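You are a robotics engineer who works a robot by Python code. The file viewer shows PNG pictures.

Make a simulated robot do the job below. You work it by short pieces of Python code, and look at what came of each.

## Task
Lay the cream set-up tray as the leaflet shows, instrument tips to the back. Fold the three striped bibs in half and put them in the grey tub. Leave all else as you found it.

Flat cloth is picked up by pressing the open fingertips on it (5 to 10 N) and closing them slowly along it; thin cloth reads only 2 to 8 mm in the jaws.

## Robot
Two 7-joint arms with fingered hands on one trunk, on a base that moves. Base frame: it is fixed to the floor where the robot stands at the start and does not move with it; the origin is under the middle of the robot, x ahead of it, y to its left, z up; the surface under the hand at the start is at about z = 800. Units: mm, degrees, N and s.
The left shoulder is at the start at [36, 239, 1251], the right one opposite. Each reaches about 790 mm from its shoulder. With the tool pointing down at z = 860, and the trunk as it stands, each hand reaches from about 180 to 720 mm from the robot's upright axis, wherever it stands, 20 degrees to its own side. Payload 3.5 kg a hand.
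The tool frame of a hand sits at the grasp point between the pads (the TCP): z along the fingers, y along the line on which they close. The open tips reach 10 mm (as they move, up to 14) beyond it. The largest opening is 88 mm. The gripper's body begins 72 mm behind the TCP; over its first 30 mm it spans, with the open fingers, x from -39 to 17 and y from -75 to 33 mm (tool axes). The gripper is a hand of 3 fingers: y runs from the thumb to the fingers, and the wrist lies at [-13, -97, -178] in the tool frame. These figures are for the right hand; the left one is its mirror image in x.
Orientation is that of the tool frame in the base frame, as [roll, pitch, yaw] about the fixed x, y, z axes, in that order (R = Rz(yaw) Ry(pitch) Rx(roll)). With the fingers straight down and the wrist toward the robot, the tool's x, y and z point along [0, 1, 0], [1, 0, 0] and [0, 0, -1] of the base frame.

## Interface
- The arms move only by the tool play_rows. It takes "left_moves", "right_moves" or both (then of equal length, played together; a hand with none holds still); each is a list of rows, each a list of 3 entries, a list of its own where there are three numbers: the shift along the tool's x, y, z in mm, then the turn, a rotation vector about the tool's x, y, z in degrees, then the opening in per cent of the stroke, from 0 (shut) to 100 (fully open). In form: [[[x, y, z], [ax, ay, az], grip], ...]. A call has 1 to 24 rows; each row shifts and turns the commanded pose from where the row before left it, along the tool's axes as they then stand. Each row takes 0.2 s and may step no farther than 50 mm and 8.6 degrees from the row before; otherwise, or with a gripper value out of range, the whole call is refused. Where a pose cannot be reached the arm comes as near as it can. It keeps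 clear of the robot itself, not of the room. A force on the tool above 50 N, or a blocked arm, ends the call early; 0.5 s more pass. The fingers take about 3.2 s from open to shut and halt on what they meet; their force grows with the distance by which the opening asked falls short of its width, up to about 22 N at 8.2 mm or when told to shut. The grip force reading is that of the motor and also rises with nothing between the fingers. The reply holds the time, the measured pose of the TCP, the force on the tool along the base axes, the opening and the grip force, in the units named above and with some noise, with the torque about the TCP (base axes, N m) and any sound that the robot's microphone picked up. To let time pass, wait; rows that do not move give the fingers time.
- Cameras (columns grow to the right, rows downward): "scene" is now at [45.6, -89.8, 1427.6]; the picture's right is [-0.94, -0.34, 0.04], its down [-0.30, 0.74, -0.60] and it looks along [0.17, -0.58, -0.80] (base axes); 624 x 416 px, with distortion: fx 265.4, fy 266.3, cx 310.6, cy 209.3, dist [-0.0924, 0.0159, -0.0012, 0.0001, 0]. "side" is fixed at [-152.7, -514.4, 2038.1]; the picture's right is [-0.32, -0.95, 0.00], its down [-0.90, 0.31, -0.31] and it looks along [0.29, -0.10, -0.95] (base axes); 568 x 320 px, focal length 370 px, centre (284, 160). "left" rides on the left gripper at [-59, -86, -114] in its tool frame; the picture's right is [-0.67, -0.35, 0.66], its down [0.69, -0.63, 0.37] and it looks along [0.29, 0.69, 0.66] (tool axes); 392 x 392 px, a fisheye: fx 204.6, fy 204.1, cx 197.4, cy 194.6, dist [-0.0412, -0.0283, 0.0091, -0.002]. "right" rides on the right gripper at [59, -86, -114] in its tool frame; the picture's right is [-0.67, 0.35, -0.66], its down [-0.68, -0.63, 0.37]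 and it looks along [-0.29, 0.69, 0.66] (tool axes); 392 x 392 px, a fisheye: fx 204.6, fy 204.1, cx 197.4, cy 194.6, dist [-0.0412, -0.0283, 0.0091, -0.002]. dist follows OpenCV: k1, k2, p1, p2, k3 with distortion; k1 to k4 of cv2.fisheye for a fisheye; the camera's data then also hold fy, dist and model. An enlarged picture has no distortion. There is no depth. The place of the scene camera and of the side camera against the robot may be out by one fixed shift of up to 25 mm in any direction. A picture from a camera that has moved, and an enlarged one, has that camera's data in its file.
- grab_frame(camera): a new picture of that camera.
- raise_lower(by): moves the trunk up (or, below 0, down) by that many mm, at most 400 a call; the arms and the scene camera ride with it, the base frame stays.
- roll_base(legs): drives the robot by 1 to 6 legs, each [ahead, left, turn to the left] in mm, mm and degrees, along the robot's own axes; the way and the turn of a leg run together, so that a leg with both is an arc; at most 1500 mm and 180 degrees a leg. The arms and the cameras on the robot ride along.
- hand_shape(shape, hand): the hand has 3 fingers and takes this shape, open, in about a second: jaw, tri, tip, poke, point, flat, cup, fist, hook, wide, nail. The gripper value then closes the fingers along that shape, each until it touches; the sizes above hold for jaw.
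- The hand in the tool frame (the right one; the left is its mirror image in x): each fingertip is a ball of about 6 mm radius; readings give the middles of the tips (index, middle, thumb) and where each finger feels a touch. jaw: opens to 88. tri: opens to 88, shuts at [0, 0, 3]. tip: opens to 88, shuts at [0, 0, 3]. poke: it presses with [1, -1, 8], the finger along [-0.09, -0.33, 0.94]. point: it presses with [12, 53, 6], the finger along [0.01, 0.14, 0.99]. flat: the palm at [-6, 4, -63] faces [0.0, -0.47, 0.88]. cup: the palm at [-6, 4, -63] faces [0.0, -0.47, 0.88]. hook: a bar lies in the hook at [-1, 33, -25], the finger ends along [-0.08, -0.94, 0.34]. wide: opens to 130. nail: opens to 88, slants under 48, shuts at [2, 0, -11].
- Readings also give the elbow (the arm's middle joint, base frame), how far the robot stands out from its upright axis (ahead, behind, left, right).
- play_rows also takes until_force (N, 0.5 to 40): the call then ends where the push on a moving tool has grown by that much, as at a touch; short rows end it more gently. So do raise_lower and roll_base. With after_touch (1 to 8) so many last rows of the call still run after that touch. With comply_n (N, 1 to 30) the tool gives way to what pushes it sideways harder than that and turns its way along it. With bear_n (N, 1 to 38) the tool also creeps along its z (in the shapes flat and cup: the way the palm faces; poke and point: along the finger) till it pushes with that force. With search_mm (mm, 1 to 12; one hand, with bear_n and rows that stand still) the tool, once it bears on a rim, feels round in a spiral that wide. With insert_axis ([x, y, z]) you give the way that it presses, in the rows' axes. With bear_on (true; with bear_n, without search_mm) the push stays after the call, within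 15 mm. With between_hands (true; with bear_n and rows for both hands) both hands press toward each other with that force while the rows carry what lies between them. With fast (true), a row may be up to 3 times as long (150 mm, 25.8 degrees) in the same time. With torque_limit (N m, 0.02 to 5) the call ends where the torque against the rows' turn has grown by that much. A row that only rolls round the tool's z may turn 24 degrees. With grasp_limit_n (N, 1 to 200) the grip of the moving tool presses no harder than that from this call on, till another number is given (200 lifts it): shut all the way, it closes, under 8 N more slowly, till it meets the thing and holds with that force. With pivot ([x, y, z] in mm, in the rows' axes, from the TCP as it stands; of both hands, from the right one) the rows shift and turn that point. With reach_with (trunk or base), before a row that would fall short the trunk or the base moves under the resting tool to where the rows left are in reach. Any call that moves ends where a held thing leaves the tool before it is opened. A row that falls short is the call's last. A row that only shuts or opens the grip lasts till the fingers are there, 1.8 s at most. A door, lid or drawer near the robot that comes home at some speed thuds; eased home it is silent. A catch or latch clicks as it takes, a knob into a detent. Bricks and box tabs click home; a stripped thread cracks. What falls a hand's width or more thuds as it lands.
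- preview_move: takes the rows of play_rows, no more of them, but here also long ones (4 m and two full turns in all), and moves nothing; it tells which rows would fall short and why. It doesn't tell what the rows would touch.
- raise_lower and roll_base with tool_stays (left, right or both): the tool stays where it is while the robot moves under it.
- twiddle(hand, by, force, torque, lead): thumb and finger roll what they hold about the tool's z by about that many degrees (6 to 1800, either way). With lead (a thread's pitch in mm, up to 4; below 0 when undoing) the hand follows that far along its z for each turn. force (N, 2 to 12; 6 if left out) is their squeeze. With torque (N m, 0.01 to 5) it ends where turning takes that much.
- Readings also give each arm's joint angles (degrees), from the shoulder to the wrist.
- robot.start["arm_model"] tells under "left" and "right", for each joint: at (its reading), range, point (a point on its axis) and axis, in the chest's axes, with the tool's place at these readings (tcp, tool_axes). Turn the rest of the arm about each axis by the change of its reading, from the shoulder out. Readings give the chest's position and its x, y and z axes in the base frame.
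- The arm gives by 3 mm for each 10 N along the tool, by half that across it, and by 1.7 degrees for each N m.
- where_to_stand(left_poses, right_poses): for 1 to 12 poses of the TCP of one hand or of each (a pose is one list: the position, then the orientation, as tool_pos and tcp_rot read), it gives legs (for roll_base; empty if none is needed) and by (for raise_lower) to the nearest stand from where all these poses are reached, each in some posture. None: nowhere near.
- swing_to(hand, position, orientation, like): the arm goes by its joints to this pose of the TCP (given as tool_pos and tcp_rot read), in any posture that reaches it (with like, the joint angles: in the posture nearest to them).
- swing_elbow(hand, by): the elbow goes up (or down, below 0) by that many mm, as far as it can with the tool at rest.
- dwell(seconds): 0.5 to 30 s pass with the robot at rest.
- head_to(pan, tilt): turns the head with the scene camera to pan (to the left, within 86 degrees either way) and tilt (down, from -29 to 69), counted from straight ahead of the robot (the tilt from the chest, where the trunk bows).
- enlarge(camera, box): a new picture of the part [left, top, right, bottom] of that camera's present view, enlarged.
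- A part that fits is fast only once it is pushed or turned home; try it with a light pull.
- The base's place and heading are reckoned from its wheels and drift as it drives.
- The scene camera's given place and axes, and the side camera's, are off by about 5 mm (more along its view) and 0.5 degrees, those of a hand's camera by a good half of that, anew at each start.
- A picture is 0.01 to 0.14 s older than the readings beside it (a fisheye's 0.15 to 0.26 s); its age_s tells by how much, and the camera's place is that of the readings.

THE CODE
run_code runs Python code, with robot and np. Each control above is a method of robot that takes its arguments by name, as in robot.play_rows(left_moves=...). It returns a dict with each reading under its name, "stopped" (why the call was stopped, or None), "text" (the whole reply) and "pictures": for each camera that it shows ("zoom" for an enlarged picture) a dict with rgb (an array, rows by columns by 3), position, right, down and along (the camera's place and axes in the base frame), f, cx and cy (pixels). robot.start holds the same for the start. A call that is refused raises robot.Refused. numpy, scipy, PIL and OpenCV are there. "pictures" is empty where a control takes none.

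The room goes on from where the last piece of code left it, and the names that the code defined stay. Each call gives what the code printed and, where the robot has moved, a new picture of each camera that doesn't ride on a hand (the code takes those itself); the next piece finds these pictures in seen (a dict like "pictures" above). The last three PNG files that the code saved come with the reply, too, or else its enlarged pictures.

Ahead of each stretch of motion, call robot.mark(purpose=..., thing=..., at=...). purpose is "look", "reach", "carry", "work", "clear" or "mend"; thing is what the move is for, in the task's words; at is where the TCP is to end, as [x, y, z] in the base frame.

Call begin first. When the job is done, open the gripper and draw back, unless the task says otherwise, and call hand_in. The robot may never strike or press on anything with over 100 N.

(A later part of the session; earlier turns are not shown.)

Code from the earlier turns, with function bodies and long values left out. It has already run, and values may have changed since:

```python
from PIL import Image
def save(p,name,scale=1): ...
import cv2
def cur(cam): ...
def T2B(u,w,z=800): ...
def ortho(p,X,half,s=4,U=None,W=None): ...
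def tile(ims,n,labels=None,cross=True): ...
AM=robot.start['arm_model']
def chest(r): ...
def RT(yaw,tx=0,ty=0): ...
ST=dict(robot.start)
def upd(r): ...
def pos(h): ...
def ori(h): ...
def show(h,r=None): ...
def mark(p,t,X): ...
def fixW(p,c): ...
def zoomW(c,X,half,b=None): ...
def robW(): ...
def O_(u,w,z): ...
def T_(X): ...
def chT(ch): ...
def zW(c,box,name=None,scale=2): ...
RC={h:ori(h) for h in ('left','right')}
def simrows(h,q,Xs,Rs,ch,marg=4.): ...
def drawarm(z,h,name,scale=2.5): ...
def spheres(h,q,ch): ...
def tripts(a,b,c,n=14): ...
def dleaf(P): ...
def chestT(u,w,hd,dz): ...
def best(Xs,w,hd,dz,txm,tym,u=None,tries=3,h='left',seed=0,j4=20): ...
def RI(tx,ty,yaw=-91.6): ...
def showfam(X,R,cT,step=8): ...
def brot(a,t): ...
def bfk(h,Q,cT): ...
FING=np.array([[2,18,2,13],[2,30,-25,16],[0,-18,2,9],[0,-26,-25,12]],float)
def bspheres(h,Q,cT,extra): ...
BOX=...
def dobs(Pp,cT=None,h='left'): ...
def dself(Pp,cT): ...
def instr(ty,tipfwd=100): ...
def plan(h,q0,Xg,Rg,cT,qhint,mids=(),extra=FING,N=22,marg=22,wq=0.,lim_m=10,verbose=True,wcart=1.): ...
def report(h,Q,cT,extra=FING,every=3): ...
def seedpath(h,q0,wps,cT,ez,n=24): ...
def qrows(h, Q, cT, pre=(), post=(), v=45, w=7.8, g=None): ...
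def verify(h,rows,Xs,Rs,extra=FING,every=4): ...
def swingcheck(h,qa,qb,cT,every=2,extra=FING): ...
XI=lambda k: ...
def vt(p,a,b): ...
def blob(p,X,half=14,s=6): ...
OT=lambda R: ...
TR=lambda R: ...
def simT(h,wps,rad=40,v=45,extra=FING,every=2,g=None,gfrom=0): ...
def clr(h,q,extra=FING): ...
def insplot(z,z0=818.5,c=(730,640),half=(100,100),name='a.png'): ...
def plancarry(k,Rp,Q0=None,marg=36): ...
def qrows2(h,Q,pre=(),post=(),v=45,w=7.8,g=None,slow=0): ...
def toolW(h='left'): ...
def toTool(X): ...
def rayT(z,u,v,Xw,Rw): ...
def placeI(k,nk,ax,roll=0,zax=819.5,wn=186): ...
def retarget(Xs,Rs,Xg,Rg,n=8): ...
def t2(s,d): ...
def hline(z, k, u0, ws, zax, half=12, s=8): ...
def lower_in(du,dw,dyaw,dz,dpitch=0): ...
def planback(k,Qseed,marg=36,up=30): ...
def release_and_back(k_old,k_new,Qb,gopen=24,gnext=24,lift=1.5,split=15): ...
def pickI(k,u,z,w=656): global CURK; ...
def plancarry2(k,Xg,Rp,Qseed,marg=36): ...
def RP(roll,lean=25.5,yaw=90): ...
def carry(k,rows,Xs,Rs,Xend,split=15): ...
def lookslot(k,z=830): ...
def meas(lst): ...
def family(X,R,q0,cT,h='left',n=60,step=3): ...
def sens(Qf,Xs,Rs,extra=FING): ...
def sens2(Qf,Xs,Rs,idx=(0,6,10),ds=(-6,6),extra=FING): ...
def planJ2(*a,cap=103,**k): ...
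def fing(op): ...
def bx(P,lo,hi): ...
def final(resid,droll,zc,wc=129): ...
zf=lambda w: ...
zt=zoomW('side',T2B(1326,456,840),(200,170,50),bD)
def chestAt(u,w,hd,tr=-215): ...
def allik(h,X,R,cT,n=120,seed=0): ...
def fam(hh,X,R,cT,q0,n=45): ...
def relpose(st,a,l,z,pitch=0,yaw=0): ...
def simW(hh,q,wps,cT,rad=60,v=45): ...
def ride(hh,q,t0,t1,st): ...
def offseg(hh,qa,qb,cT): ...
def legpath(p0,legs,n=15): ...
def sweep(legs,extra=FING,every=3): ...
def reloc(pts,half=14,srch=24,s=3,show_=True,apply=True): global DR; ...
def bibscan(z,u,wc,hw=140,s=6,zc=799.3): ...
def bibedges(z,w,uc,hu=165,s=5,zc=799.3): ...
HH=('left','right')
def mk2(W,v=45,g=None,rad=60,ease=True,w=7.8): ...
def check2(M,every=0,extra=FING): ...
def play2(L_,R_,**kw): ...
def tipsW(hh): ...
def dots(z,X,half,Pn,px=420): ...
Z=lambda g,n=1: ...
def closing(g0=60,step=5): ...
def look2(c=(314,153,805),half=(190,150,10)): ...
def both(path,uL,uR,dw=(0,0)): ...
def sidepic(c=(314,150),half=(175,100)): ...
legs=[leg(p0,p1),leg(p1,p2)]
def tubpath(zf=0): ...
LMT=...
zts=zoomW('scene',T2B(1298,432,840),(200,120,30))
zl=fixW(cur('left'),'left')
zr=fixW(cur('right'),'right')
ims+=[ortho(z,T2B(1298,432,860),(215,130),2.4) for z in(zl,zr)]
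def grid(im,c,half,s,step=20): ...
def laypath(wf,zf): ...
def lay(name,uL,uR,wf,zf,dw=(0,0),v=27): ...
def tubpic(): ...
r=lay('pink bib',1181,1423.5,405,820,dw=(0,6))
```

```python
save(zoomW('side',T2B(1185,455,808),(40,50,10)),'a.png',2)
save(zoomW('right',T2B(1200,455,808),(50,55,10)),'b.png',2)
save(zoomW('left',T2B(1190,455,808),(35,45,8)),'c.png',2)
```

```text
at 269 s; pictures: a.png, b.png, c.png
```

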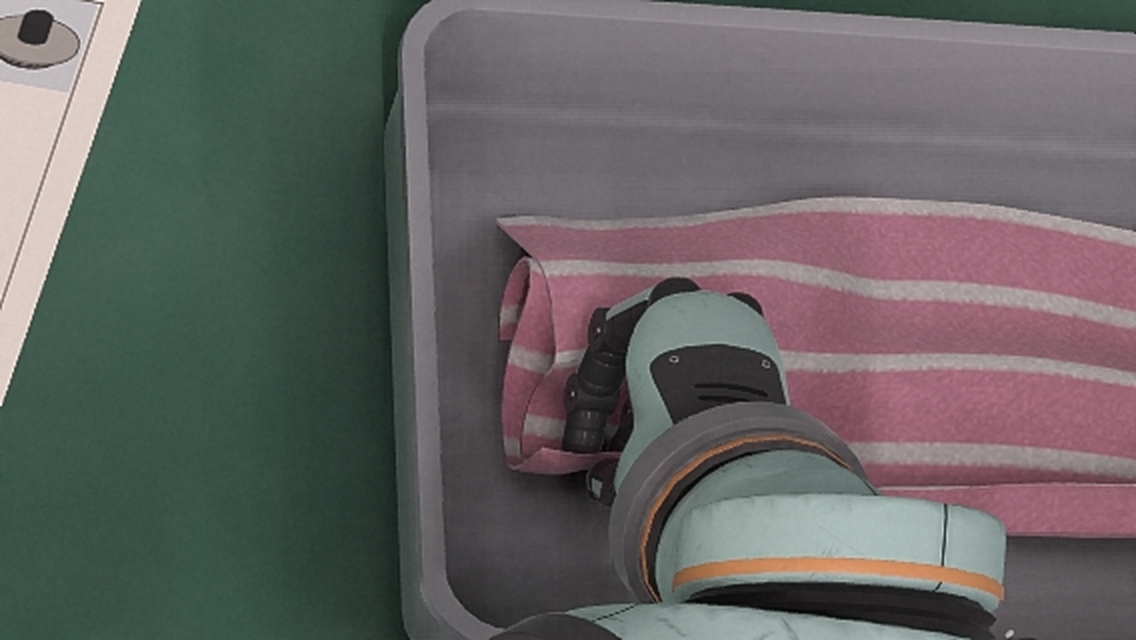

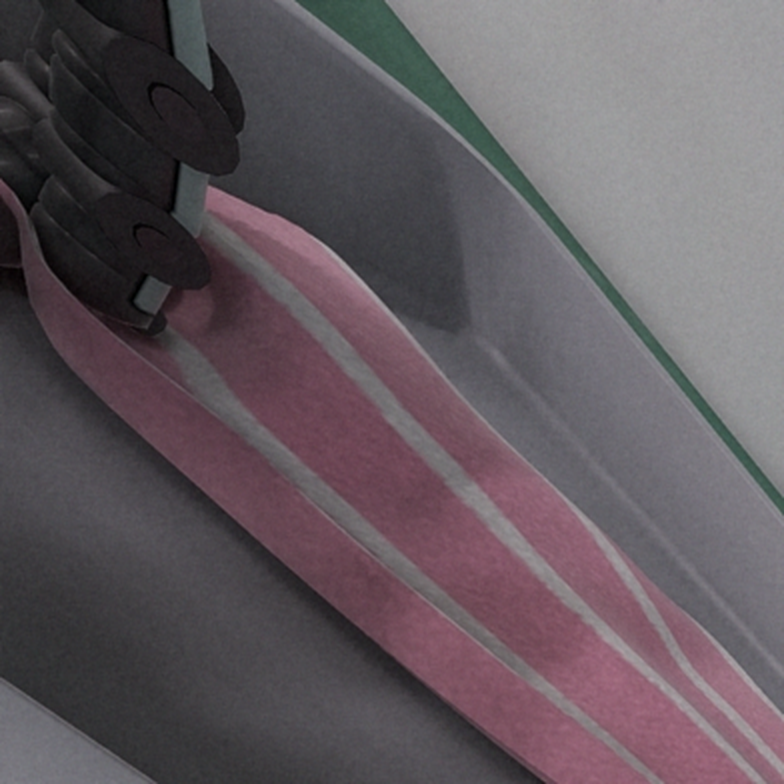

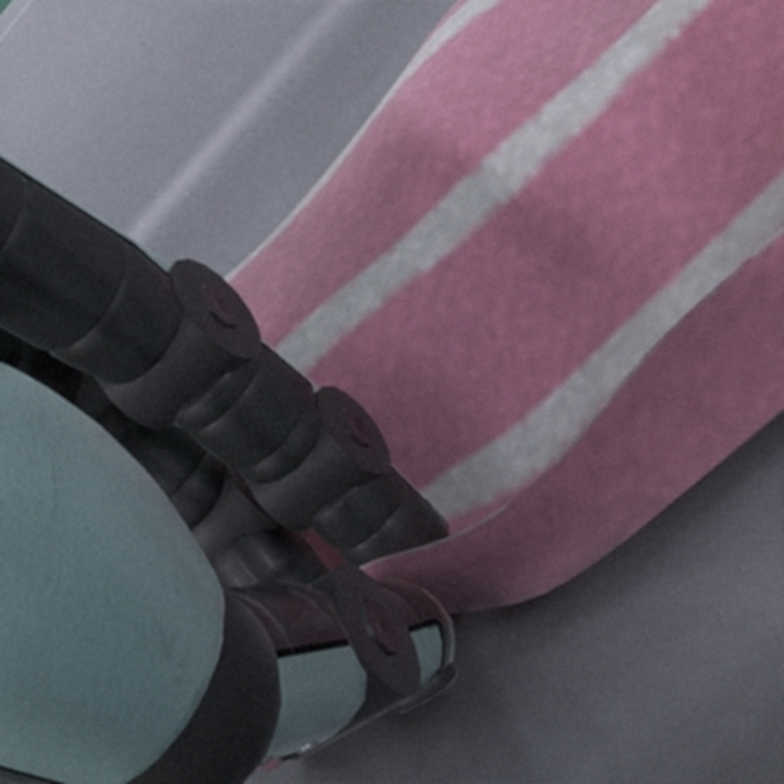

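```python
stT=tuple(robW())
def awaypath(wf,zf): return [(345,917+zf-820,-4),(wf-86,864+zf-820,-4),(wf-48,829+zf-820,-3),(wf,zf,-3)]
for tr in(-130,-150,-170):
    cS=chestAt(*stT,tr)
    for hh,u,ub in(('left',1181,1075),('right',1423.5,1319)):
        q=simW(hh,ST[hh+'_joint angles'],[((u,380,900),RT(0,-6)),((u,285,945-91-tr),RT(0,-4))],chT(chest(ST)))[-1]
        q=ride(hh,q,-91,tr,stT)
        Q=simW(hh,q,[((u,w,z),RT(0,p)) for w,z,p in awaypath(484,820)],cS,rad=30,v=25); X=bfk(hh,Q,cS)[0]
        Q2=simW(hh,Q[-1],[((u,480,900),RT(0,-5)),((ub,230,900),RT(0)),((ub,170,810),RT(0))],cS)
        Q3=simW(hh,Q2[-1],[((ub,175,900),RT(0)),((u,285,945),RT(0,-4))],cS)
        lim=AM[hh]['lim']; mg=lambda Q:np.minimum(Q-lim[:,0],lim[:,1]-Q).min().round()
        print(tr,hh,'start',q.round(),'end',Q[-1].round(),np.linalg.norm(X[-1]-[u,484,820]).round(1),'| blue',Q2[-1].round(),mg(Q2),mg(Q3),'Ez',bfk(hh,np.r_[Q,Q2,Q3],cS)[2][:,3,2].min().round())
        if tr==-150: report(hh,np.r_[Q,Q2,Q3],cS,FING,0)
```

```text
-130 left start [  79.   48.  -58.  119.   82. -115.  118.] end [ 80.  23. -61.  48.  58. -65.  68.] 0.0 | blue [  48.   65.  -62.  139.   55. -100.  115.] 5.0 2.0 Ez 1014.0
-130 right start [  58.   49.  -34.  123.   80. -121.  102.] end [ 69.  28. -40.  56.  52. -69.  55.] 0.0 | blue [  45.   30.  -56.  128.   60. -133.  122.] 16.0 7.0 Ez 899.0
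-150 left start [  83.   50.  -57.  121.   87. -118.  121.] end [ 81.  26. -59.  55.  59. -71.  71.] 0.0 | blue [  51.   67.  -59.  143.   60. -104.  117.] 1.0 -1.0 Ez 1001.0
  min clearance -4 (knot 23, sphere 22), arm 97, self 129, joint margin -1, TCP way 893
-150 right start [  62.   51.  -33.  125.   86. -126.  106.] end [ 69.  30. -38.  62.  53. -76.  58.] 0.0 | blue [  50.   31.  -55.  131.   69. -141.  131.] 13.0 5.0 Ez 888.0
  min clearance -4 (knot 23, sphere 22), arm 65, self 114, joint margin 5, TCP way 892
-170 left start [  88.   51.  -56.  122.   93. -121.  123.] end [ 83.  29. -57.  62.  61. -77.  73.] 0.0 | blue [  54.   69.  -56.  146.   67. -108.  120.] -2.0 -4.0 Ez 987.0
-170 right start [  67.   54.  -32.  127.   93. -129.  111.] end [ 71.  32. -36.  67.  55. -82.  60.] 0.0 | blue [  58.   34.  -57.  135.   82. -148.  142.] 9.0 7.0 Ez 892.0
at 269 s; pictures: none, as the robot has not moved
```

```python
uL,uR=1180.5,1424.5
redo=[(385,885,-7),(300,972,-5),(268,950,-4)]+awaypath(483,820)
W=both(redo,uL,uR,(0,-6))
M2=mk2(W,v=30,rad=[30,25,20,30,30,20]); print(np.round([T_(x) for x in M2['left'][1]])[:,1:].tolist())
check2(M2)
for hh,u,ub in(('left',1181,1075),('right',1423.5,1319)):
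    q=simrows(hh,ST[hh+'_joint angles'],M2[hh][1],M2[hh][2],chest(ST))[-1]; cS=chT(chest(ST))
    Q2=simW(hh,q,[((u,480,900),RT(0,-5)),((ub,230,890),RT(0)),((ub,170,810),RT(0))],cS); Q3=simW(hh,Q2[-1],[((ub,180,900),RT(0)),((u,285,945),RT(0,-4))],cS)
    print(hh,Q2[-1].round(),Q3[-1].round()); report(hh,np.r_[Q2,Q3],cS,FING,0)
```

```text
[[402.0, 832.0], [394.0, 856.0], [383.0, 882.0], [366.0, 905.0], [346.0, 925.0], [326.0, 945.0], [305.0, 963.0], [279.0, 957.0], [294.0, 939.0], [320.0, 928.0], [344.0, 914.0], [366.0, 896.0], [386.0, 875.0], [406.0, 856.0], [427.0, 837.0], [453.0, 826.0], [473.0, 822.0], [483.0, 820.0]]
left 18 rows, end [ 77.  16. -64.  34.  57. -54.  61.] elbow z min 1042
  min clearance 7 (knot 17, sphere 22), arm 97, self 210, joint margin 27, TCP way 445
right 18 rows, end [ 66.  24. -44.  48.  49. -60.  52.] elbow z min 994
  min clearance 7 (knot 17, sphere 22), arm 96, self 219, joint margin 22, TCP way 448
preview in reach
left [ 44.  63. -67. 132.  46. -92. 112.] [  71.   45.  -60.  115.   72. -109.  113.]
  min clearance -4 (knot 10, sphere 22), arm 115, self 144, joint margin 7, TCP way 629
right [  38.   28.  -57.  122.   47. -120.  112.] [  46.   39.  -29.  119.   67. -119.   91.]
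  min clearance -4 (knot 10, sphere 22), arm 90, self 116, joint margin 17, TCP way 626
at 269 s; pictures: scene, side
```

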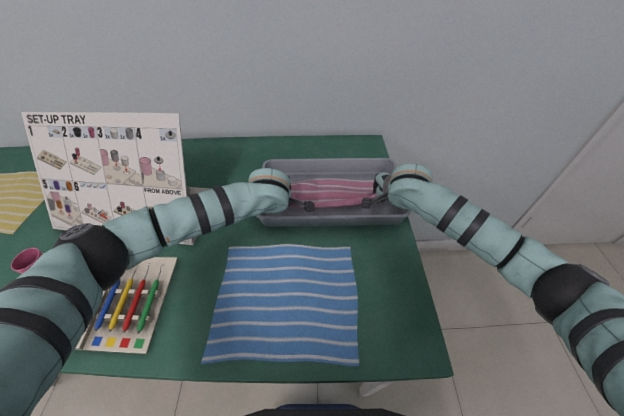

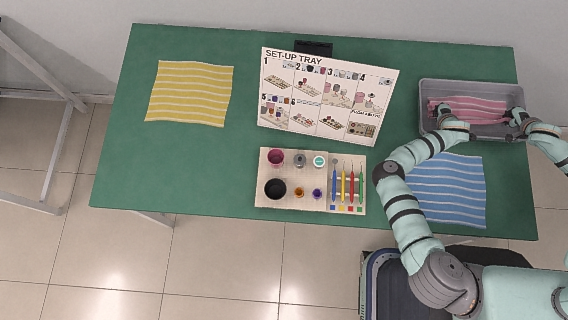

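```python
W=both([(385,885,-7),(305,975,-5),(268,958,-4)],uL,uR,(0,-4))
M2=mk2(W,v=32,rad=[30,25])
if check2(M2):
    mark('mend','pink bib',O_(*W['left'][-1][0]))
    r=play2(M2['left'][0]+Z(0),M2['right'][0]+Z(0))
    look2((1302,290,890),(190,70,70))
```

```text
left 9 rows, end [  73.   47.  -61.  119.   76. -112.  118.] elbow z min 1042
  min clearance 20 (knot 0, sphere 21), arm 103, self 200, joint margin 25, TCP way 208
right 9 rows, end [  51.   48.  -36.  124.   73. -118.  101.] elbow z min 995
  min clearance 19 (knot 0, sphere 24), arm 101, self 210, joint margin 20, TCP way 211
preview in reach
left T [1180.3  267.2  958.5] F [-0.5, -0.9, 0.1] gap 2.4 gf 15.1 q [  74.   47.  -62.  120.   76. -111.  118.] Ez 1106.0
right T [1424.1  264.2  958.2] F [1.2, 1.2, 0.8] gap 7.4 gf 15.3 q [  52.   49.  -38.  124.   74. -117.  102.] Ez 1033.0
t 271.6 None {}
at 273 s; pictures: scene, side, a.png, b.png, c.png
```

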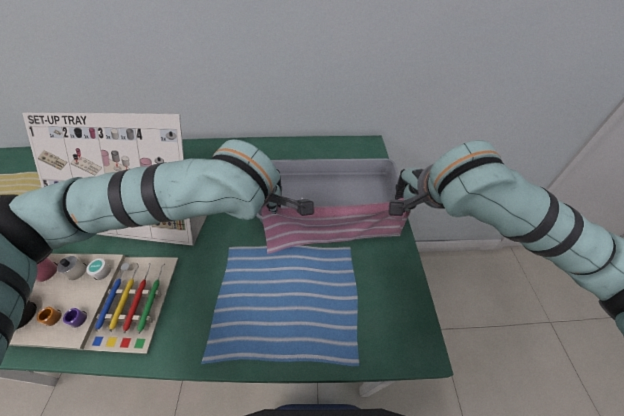

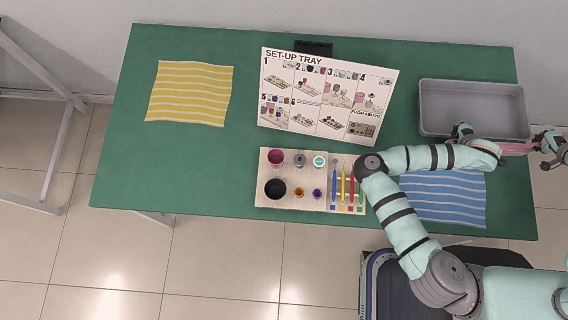

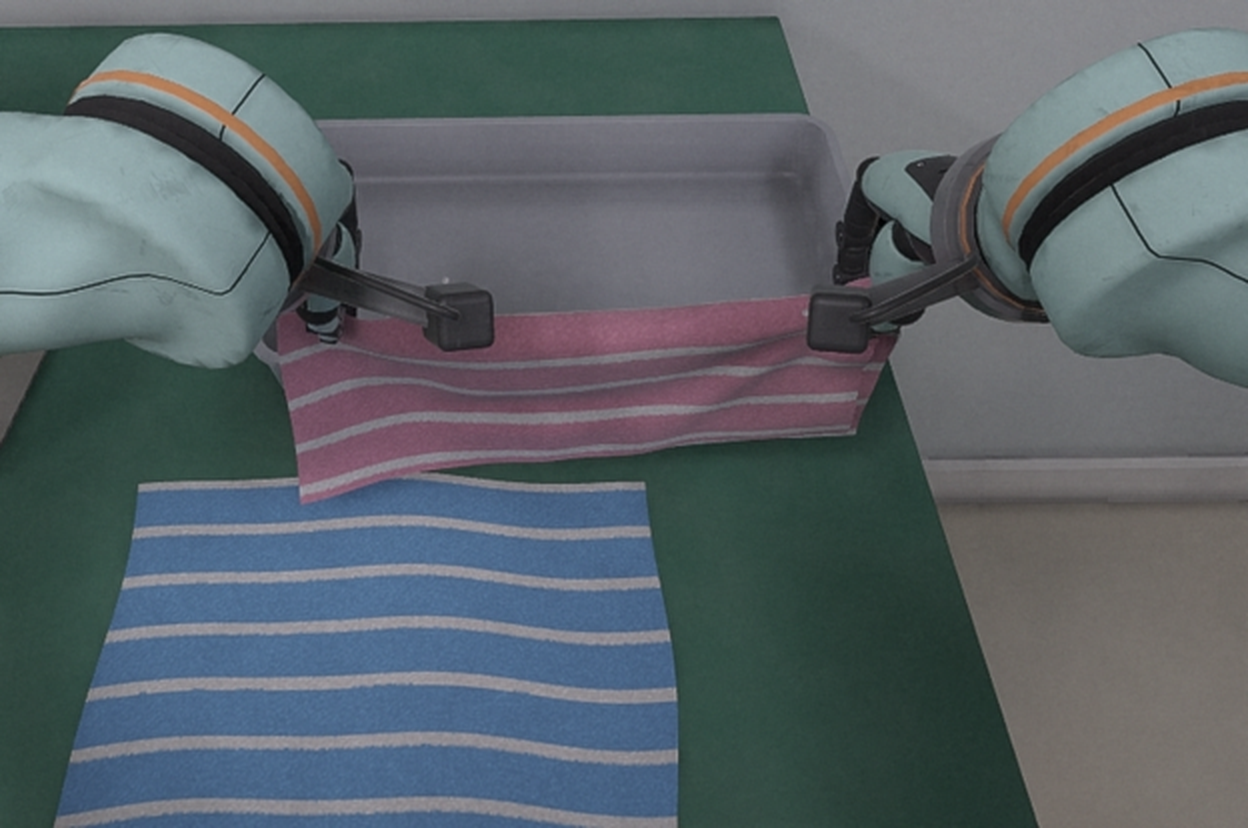

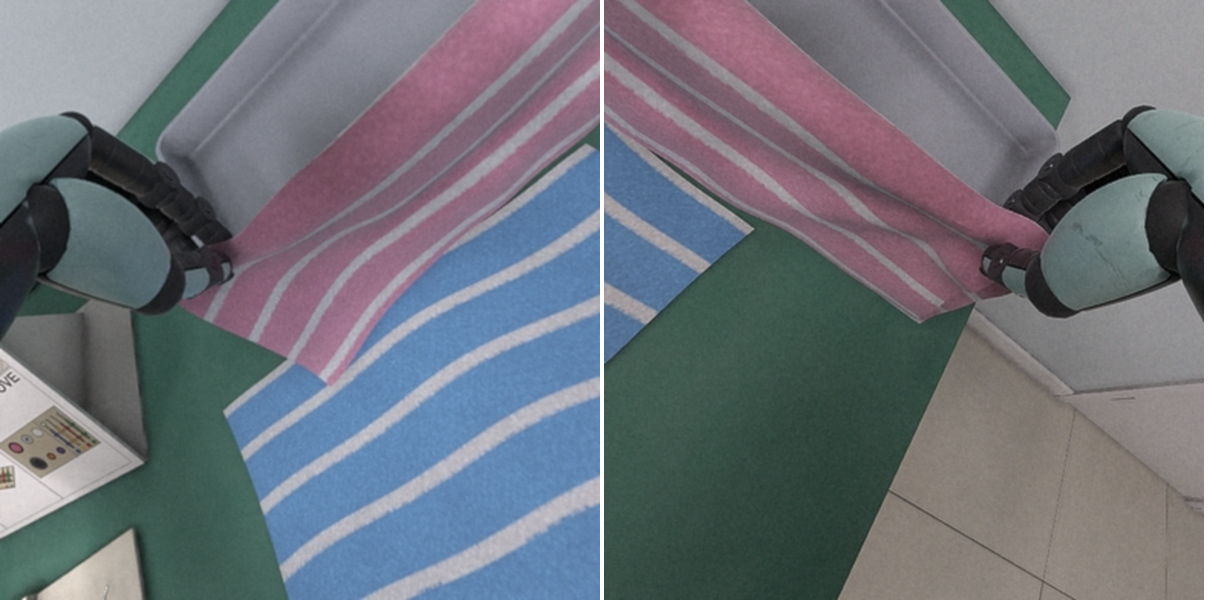

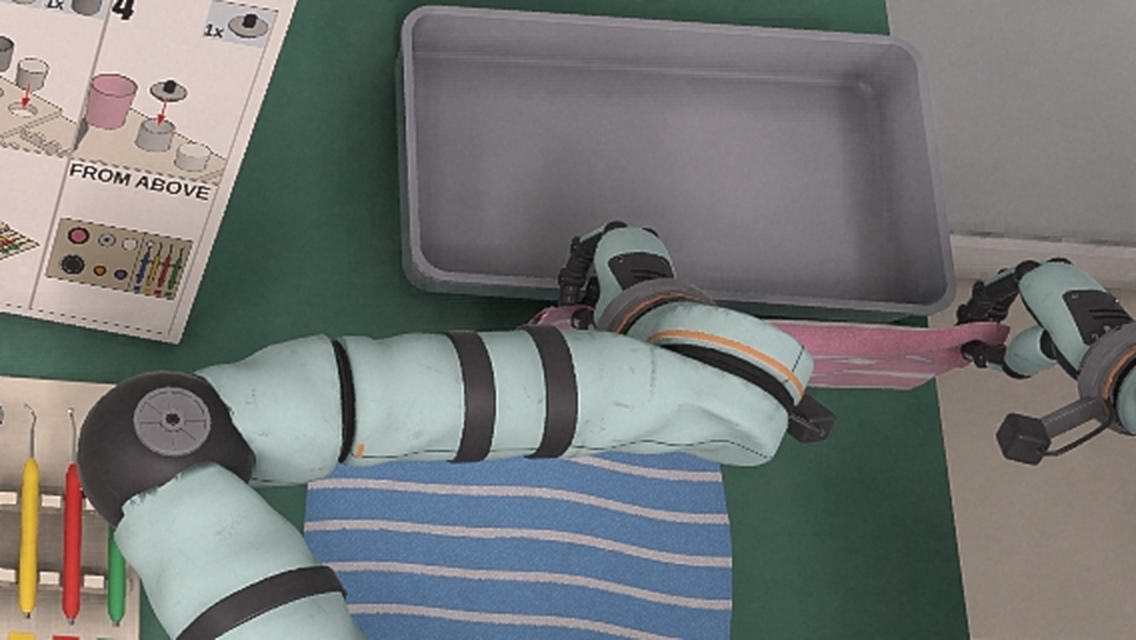

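```python
def awaypath(wf,zf): return [(292,930,-4),(345,914,-4),(wf-86,866+zf-820,-4),(wf-48,830+zf-820,-3),(wf,zf,-3)]
def lay(name,uL,uR,wf,zf,dw=(0,0),v=22,pre=()):
    P_=list(pre)+awaypath(wf,zf); k=np.linspace(0,1,len(P_))
    W={hh:[((u,w+d*kk,z),RT(0,p)) for (w,z,p),kk in zip(P_,k)] for hh,u,d in(('left',uL,dw[0]),('right',uR,dw[1]))}
    M2=mk2(W,v=v,rad=[30]*len(pre)+[15,25,30,20]); print(np.round([T_(x) for x in M2['left'][1]])[:,1:].tolist())
    if check2(M2) and len(M2['left'][0])<24:
        mark('carry',name,O_(*W['left'][-1][0]))
        return play2(M2['left'][0]+Z(0),M2['right'][0]+Z(0))
r=lay('pink bib',uL,uR,484,820,dw=(0,-12))
tubpic()
```

```text
[[274.0, 951.0], [286.0, 937.0], [305.0, 926.0], [325.0, 920.0], [344.0, 911.0], [361.0, 899.0], [377.0, 885.0], [393.0, 871.0], [408.0, 856.0], [424.0, 842.0], [441.0, 830.0], [462.0, 825.0], [477.0, 822.0], [484.0, 820.0]]
left 14 rows, end [ 78.  15. -65.  32.  59. -53.  59.] elbow z min 1055
  min clearance 6 (knot 13, sphere 23), arm 97, self 209, joint margin 27, TCP way 253
right 14 rows, end [ 65.  25. -46.  50.  50. -61.  54.] elbow z min 1008
  min clearance 7 (knot 13, sphere 22), arm 95, self 220, joint margin 22, TCP way 245
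preview in reach
left T [1180.   484.4  819.8] F [-2.0, -0.9, -0.1] gap 2.4 gf 15.5 q [ 77.  16. -63.  35.  57. -54.  61.] Ez 1063.0
right T [1424.9  472.2  819.9] F [-1.1, 2.5, -0.4] gap 7.4 gf 15.3 q [ 65.  26. -45.  51.  49. -62.  55.] Ez 1028.0
t 277.3 None {}
at 277 s; pictures: scene, side, a.png, b.png, c.png
```

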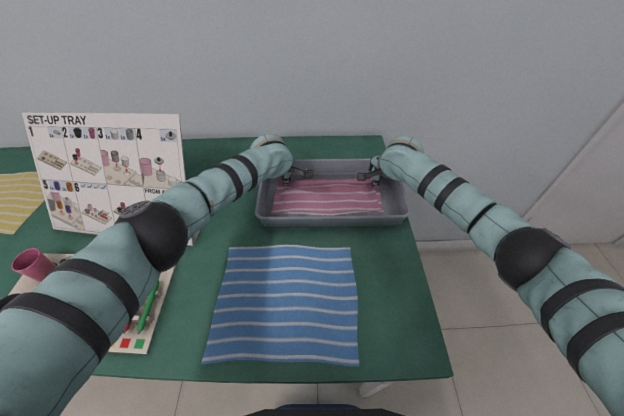

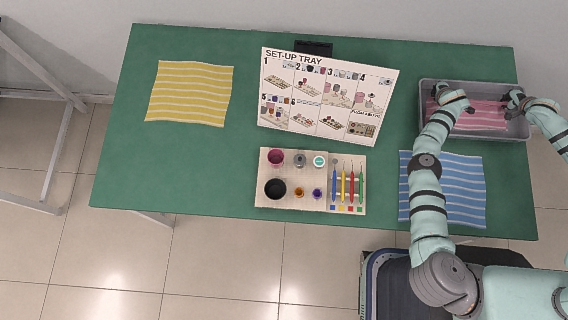

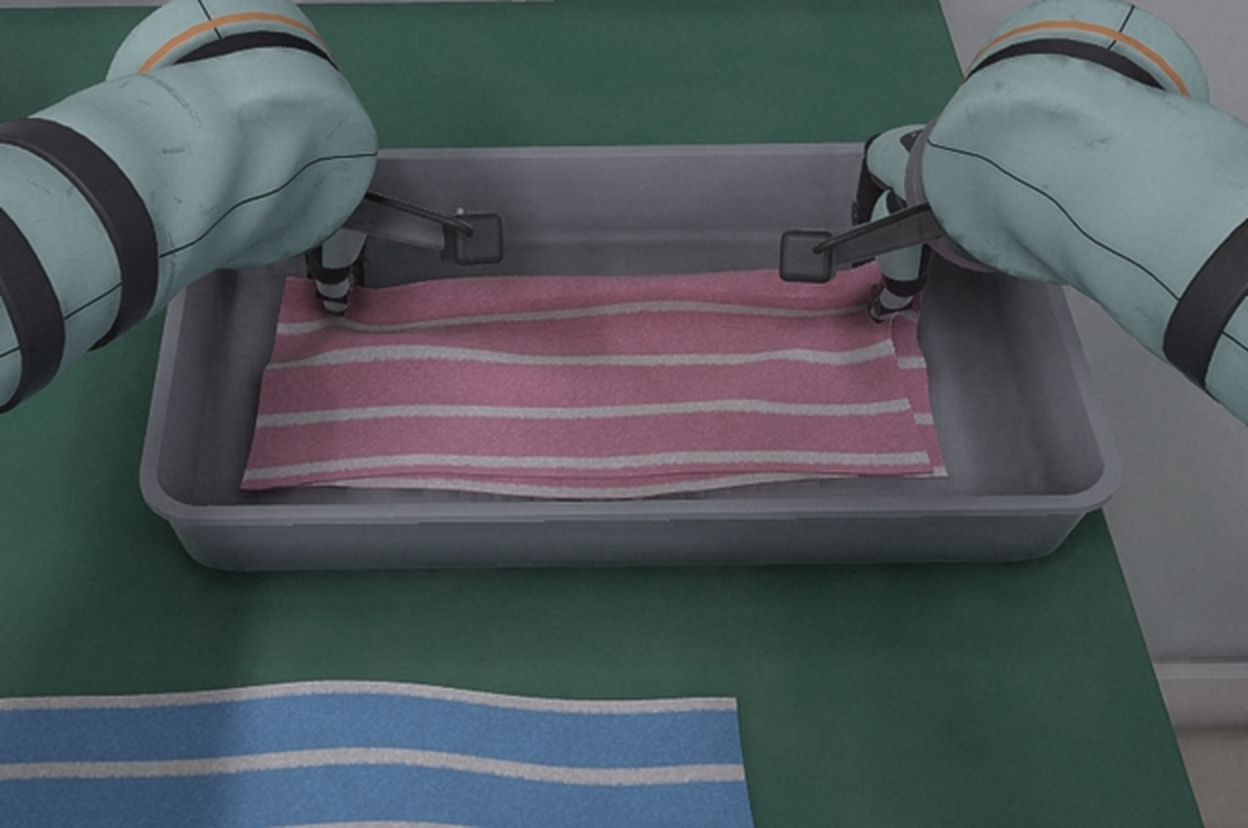

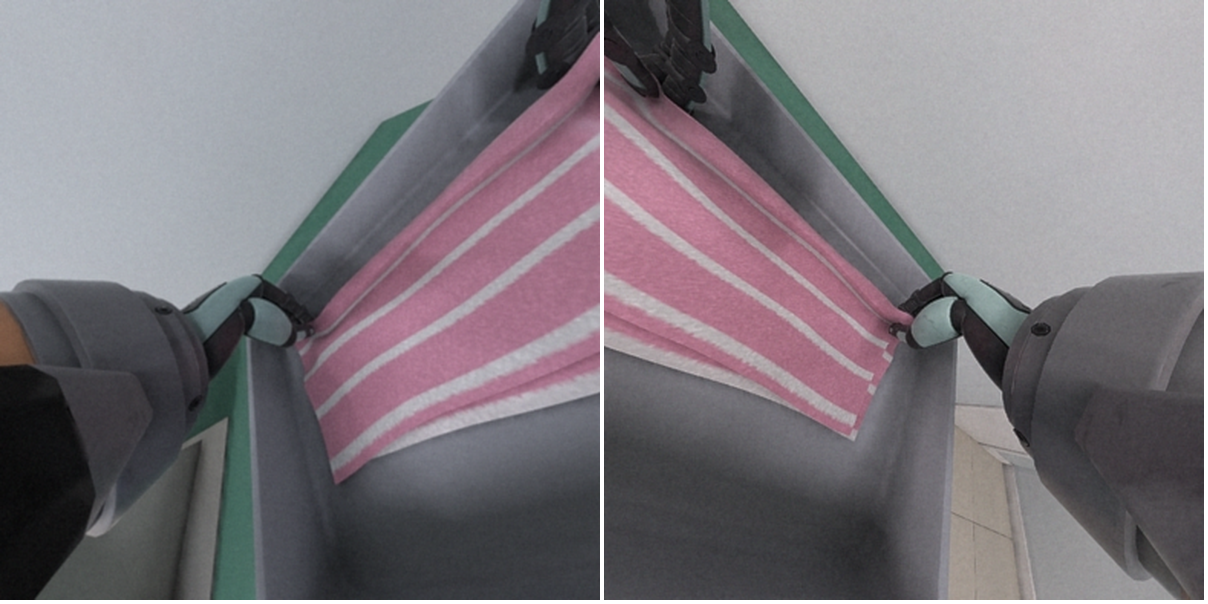

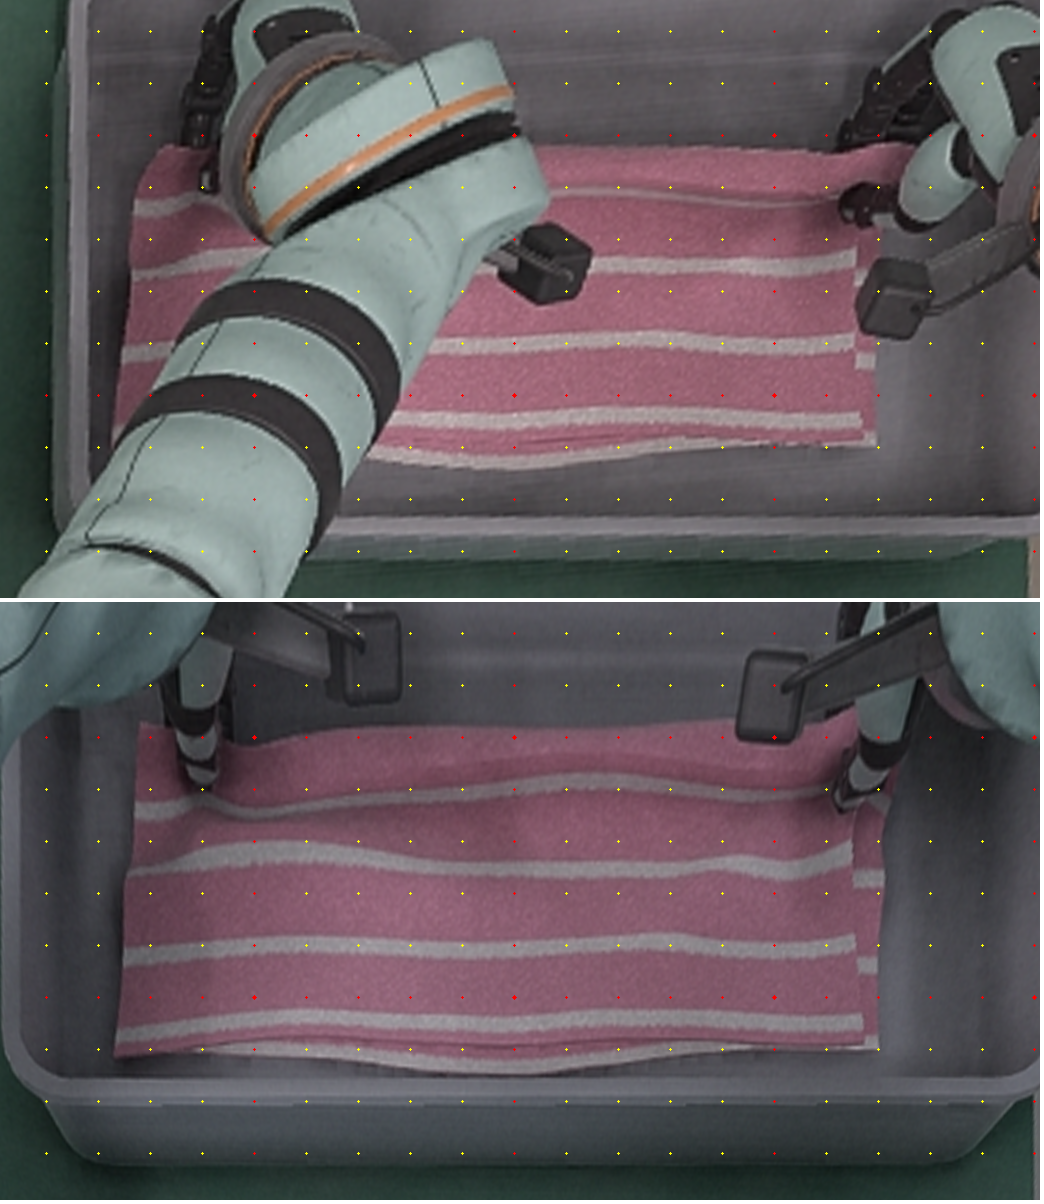

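```python
def leave_to(name_old,name_new,PL,PR,zend=816,gl=24,gr=32):
    mark('clear',name_old,pos('left')+[0,0,60])
    r=play2(Z(gl),Z(gr))
    W={}
    for hh,Pq in(('left',PL),('right',PR)):
        X=T_(pos(hh)); W[hh]=[(X+[0,1,30],RT(0,-3)),(X+[0,-25,72],RT(0,-5)),((Pq[0]+10,Pq[1]+55,888),RT(0,-1.5)),((*Pq,838),RT(0,-1.5)),((*Pq,zend),RT(0,-1.5))]
    M2=mk2(W,v=36,rad=[12,30,45,12],g=60)
    for hh,g in(('left',gl),('right',gr)):
        for r_ in M2[hh][0][:2]: r_[2]=g
    print(np.round([T_(x) for x in M2['left'][1]]).tolist())
    if check2(M2):
        mark('reach',name_new,O_(*PL,809)); return play2(M2['left'][0]+Z(60),M2['right'][0]+Z(60))
PL,PR=np.array([1074,173.7]),np.array([1321,167.8])
r=leave_to('pink bib','blue bib',PL,PR)
tubpic()
def aligncheck(PL,PR,sL,sR,name='b.png'):
    ims=[]
    for hh,Pq,s_ in(('left',PL,sL),('right',PR,sR)):
        tw=tipsW(hh); print(hh,tw.round(1)); Pn=np.r_[tw,[[Pq[0]+d,s_,799.3] for d in(-10,-5,0,5,10)]]
        for c in(hh,'scene'):
            z=zoomW(c,T2B(*Pq,815),(45,55,12)); ims.append(dots(z,(*Pq,812),60,Pn))
    tile(ims,2,cross=False).save(name)
aligncheck(PL,PR,159.7,152.3)
```

```text
left T [1180.4  484.3  819.7] F [-2.1, -0.4, -0.2] gap 21.9 gf 0.2 q [ 77.  16. -63.  35.  57. -54.  61.] Ez 1063.0
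right T [1425.   472.2  819.8] F [-1.1, 2.1, -0.2] gap 28.3 gf 0.1 q [ 65.  26. -45.  51.  49. -62.  55.] Ez 1028.0
t 278.4 None {'left_mean force': [-1.94, -0.64, -0.25], 'right_mean force': [-1.09, 2.11, -0.22]}
[[1180.0, 485.0, 835.0], [1180.0, 477.0, 864.0], [1177.0, 454.0, 887.0], [1165.0, 424.0, 891.0], [1153.0, 393.0, 891.0], [1140.0, 362.0, 890.0], [1127.0, 331.0, 890.0], [1114.0, 300.0, 889.0], [1101.0, 269.0, 889.0], [1089.0, 239.0, 884.0], [1081.0, 210.0, 870.0], [1076.0, 185.0, 848.0], [1074.0, 174.0, 828.0], [1074.0, 174.0, 816.0]]
left 14 rows, end [ 43.  63. -65. 133.  45. -93. 112.] elbow z min 1038
  min clearance 2 (knot 13, sphere 22), arm 112, self 145, joint margin 10, TCP way 398
right 14 rows, end [  39.   29.  -58.  123.   47. -121.  114.] elbow z min 927
  min clearance 2 (knot 13, sphere 22), arm 94, self 115, joint margin 19, TCP way 391
preview in reach
left T [1074.4  174.3  816.8] F [-1.7, -0.7, 0.1] gap 51.5 gf 0.1 q [ 46.  64. -68. 133.  45. -92. 113.] Ez 1050.0
right T [1320.4  166.9  816.2] F [0.5, 1.1, 0.5] gap 51.4 gf 0.0 q [  40.   29.  -58.  123.   48. -122.  115.] Ez 929.0
t 282.2 None {}
left [[1079.7  205.6  815.4]
 [1065.9  207.8  814.3]
 [1074.5  141.9  813.5]]
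right [[1315.1  199.3  814. ]
 [1329.4  199.2  814.6]
 [1320.4  134.   813. ]]
at 282 s; pictures: scene, side, a.png, c.png, b.png
```

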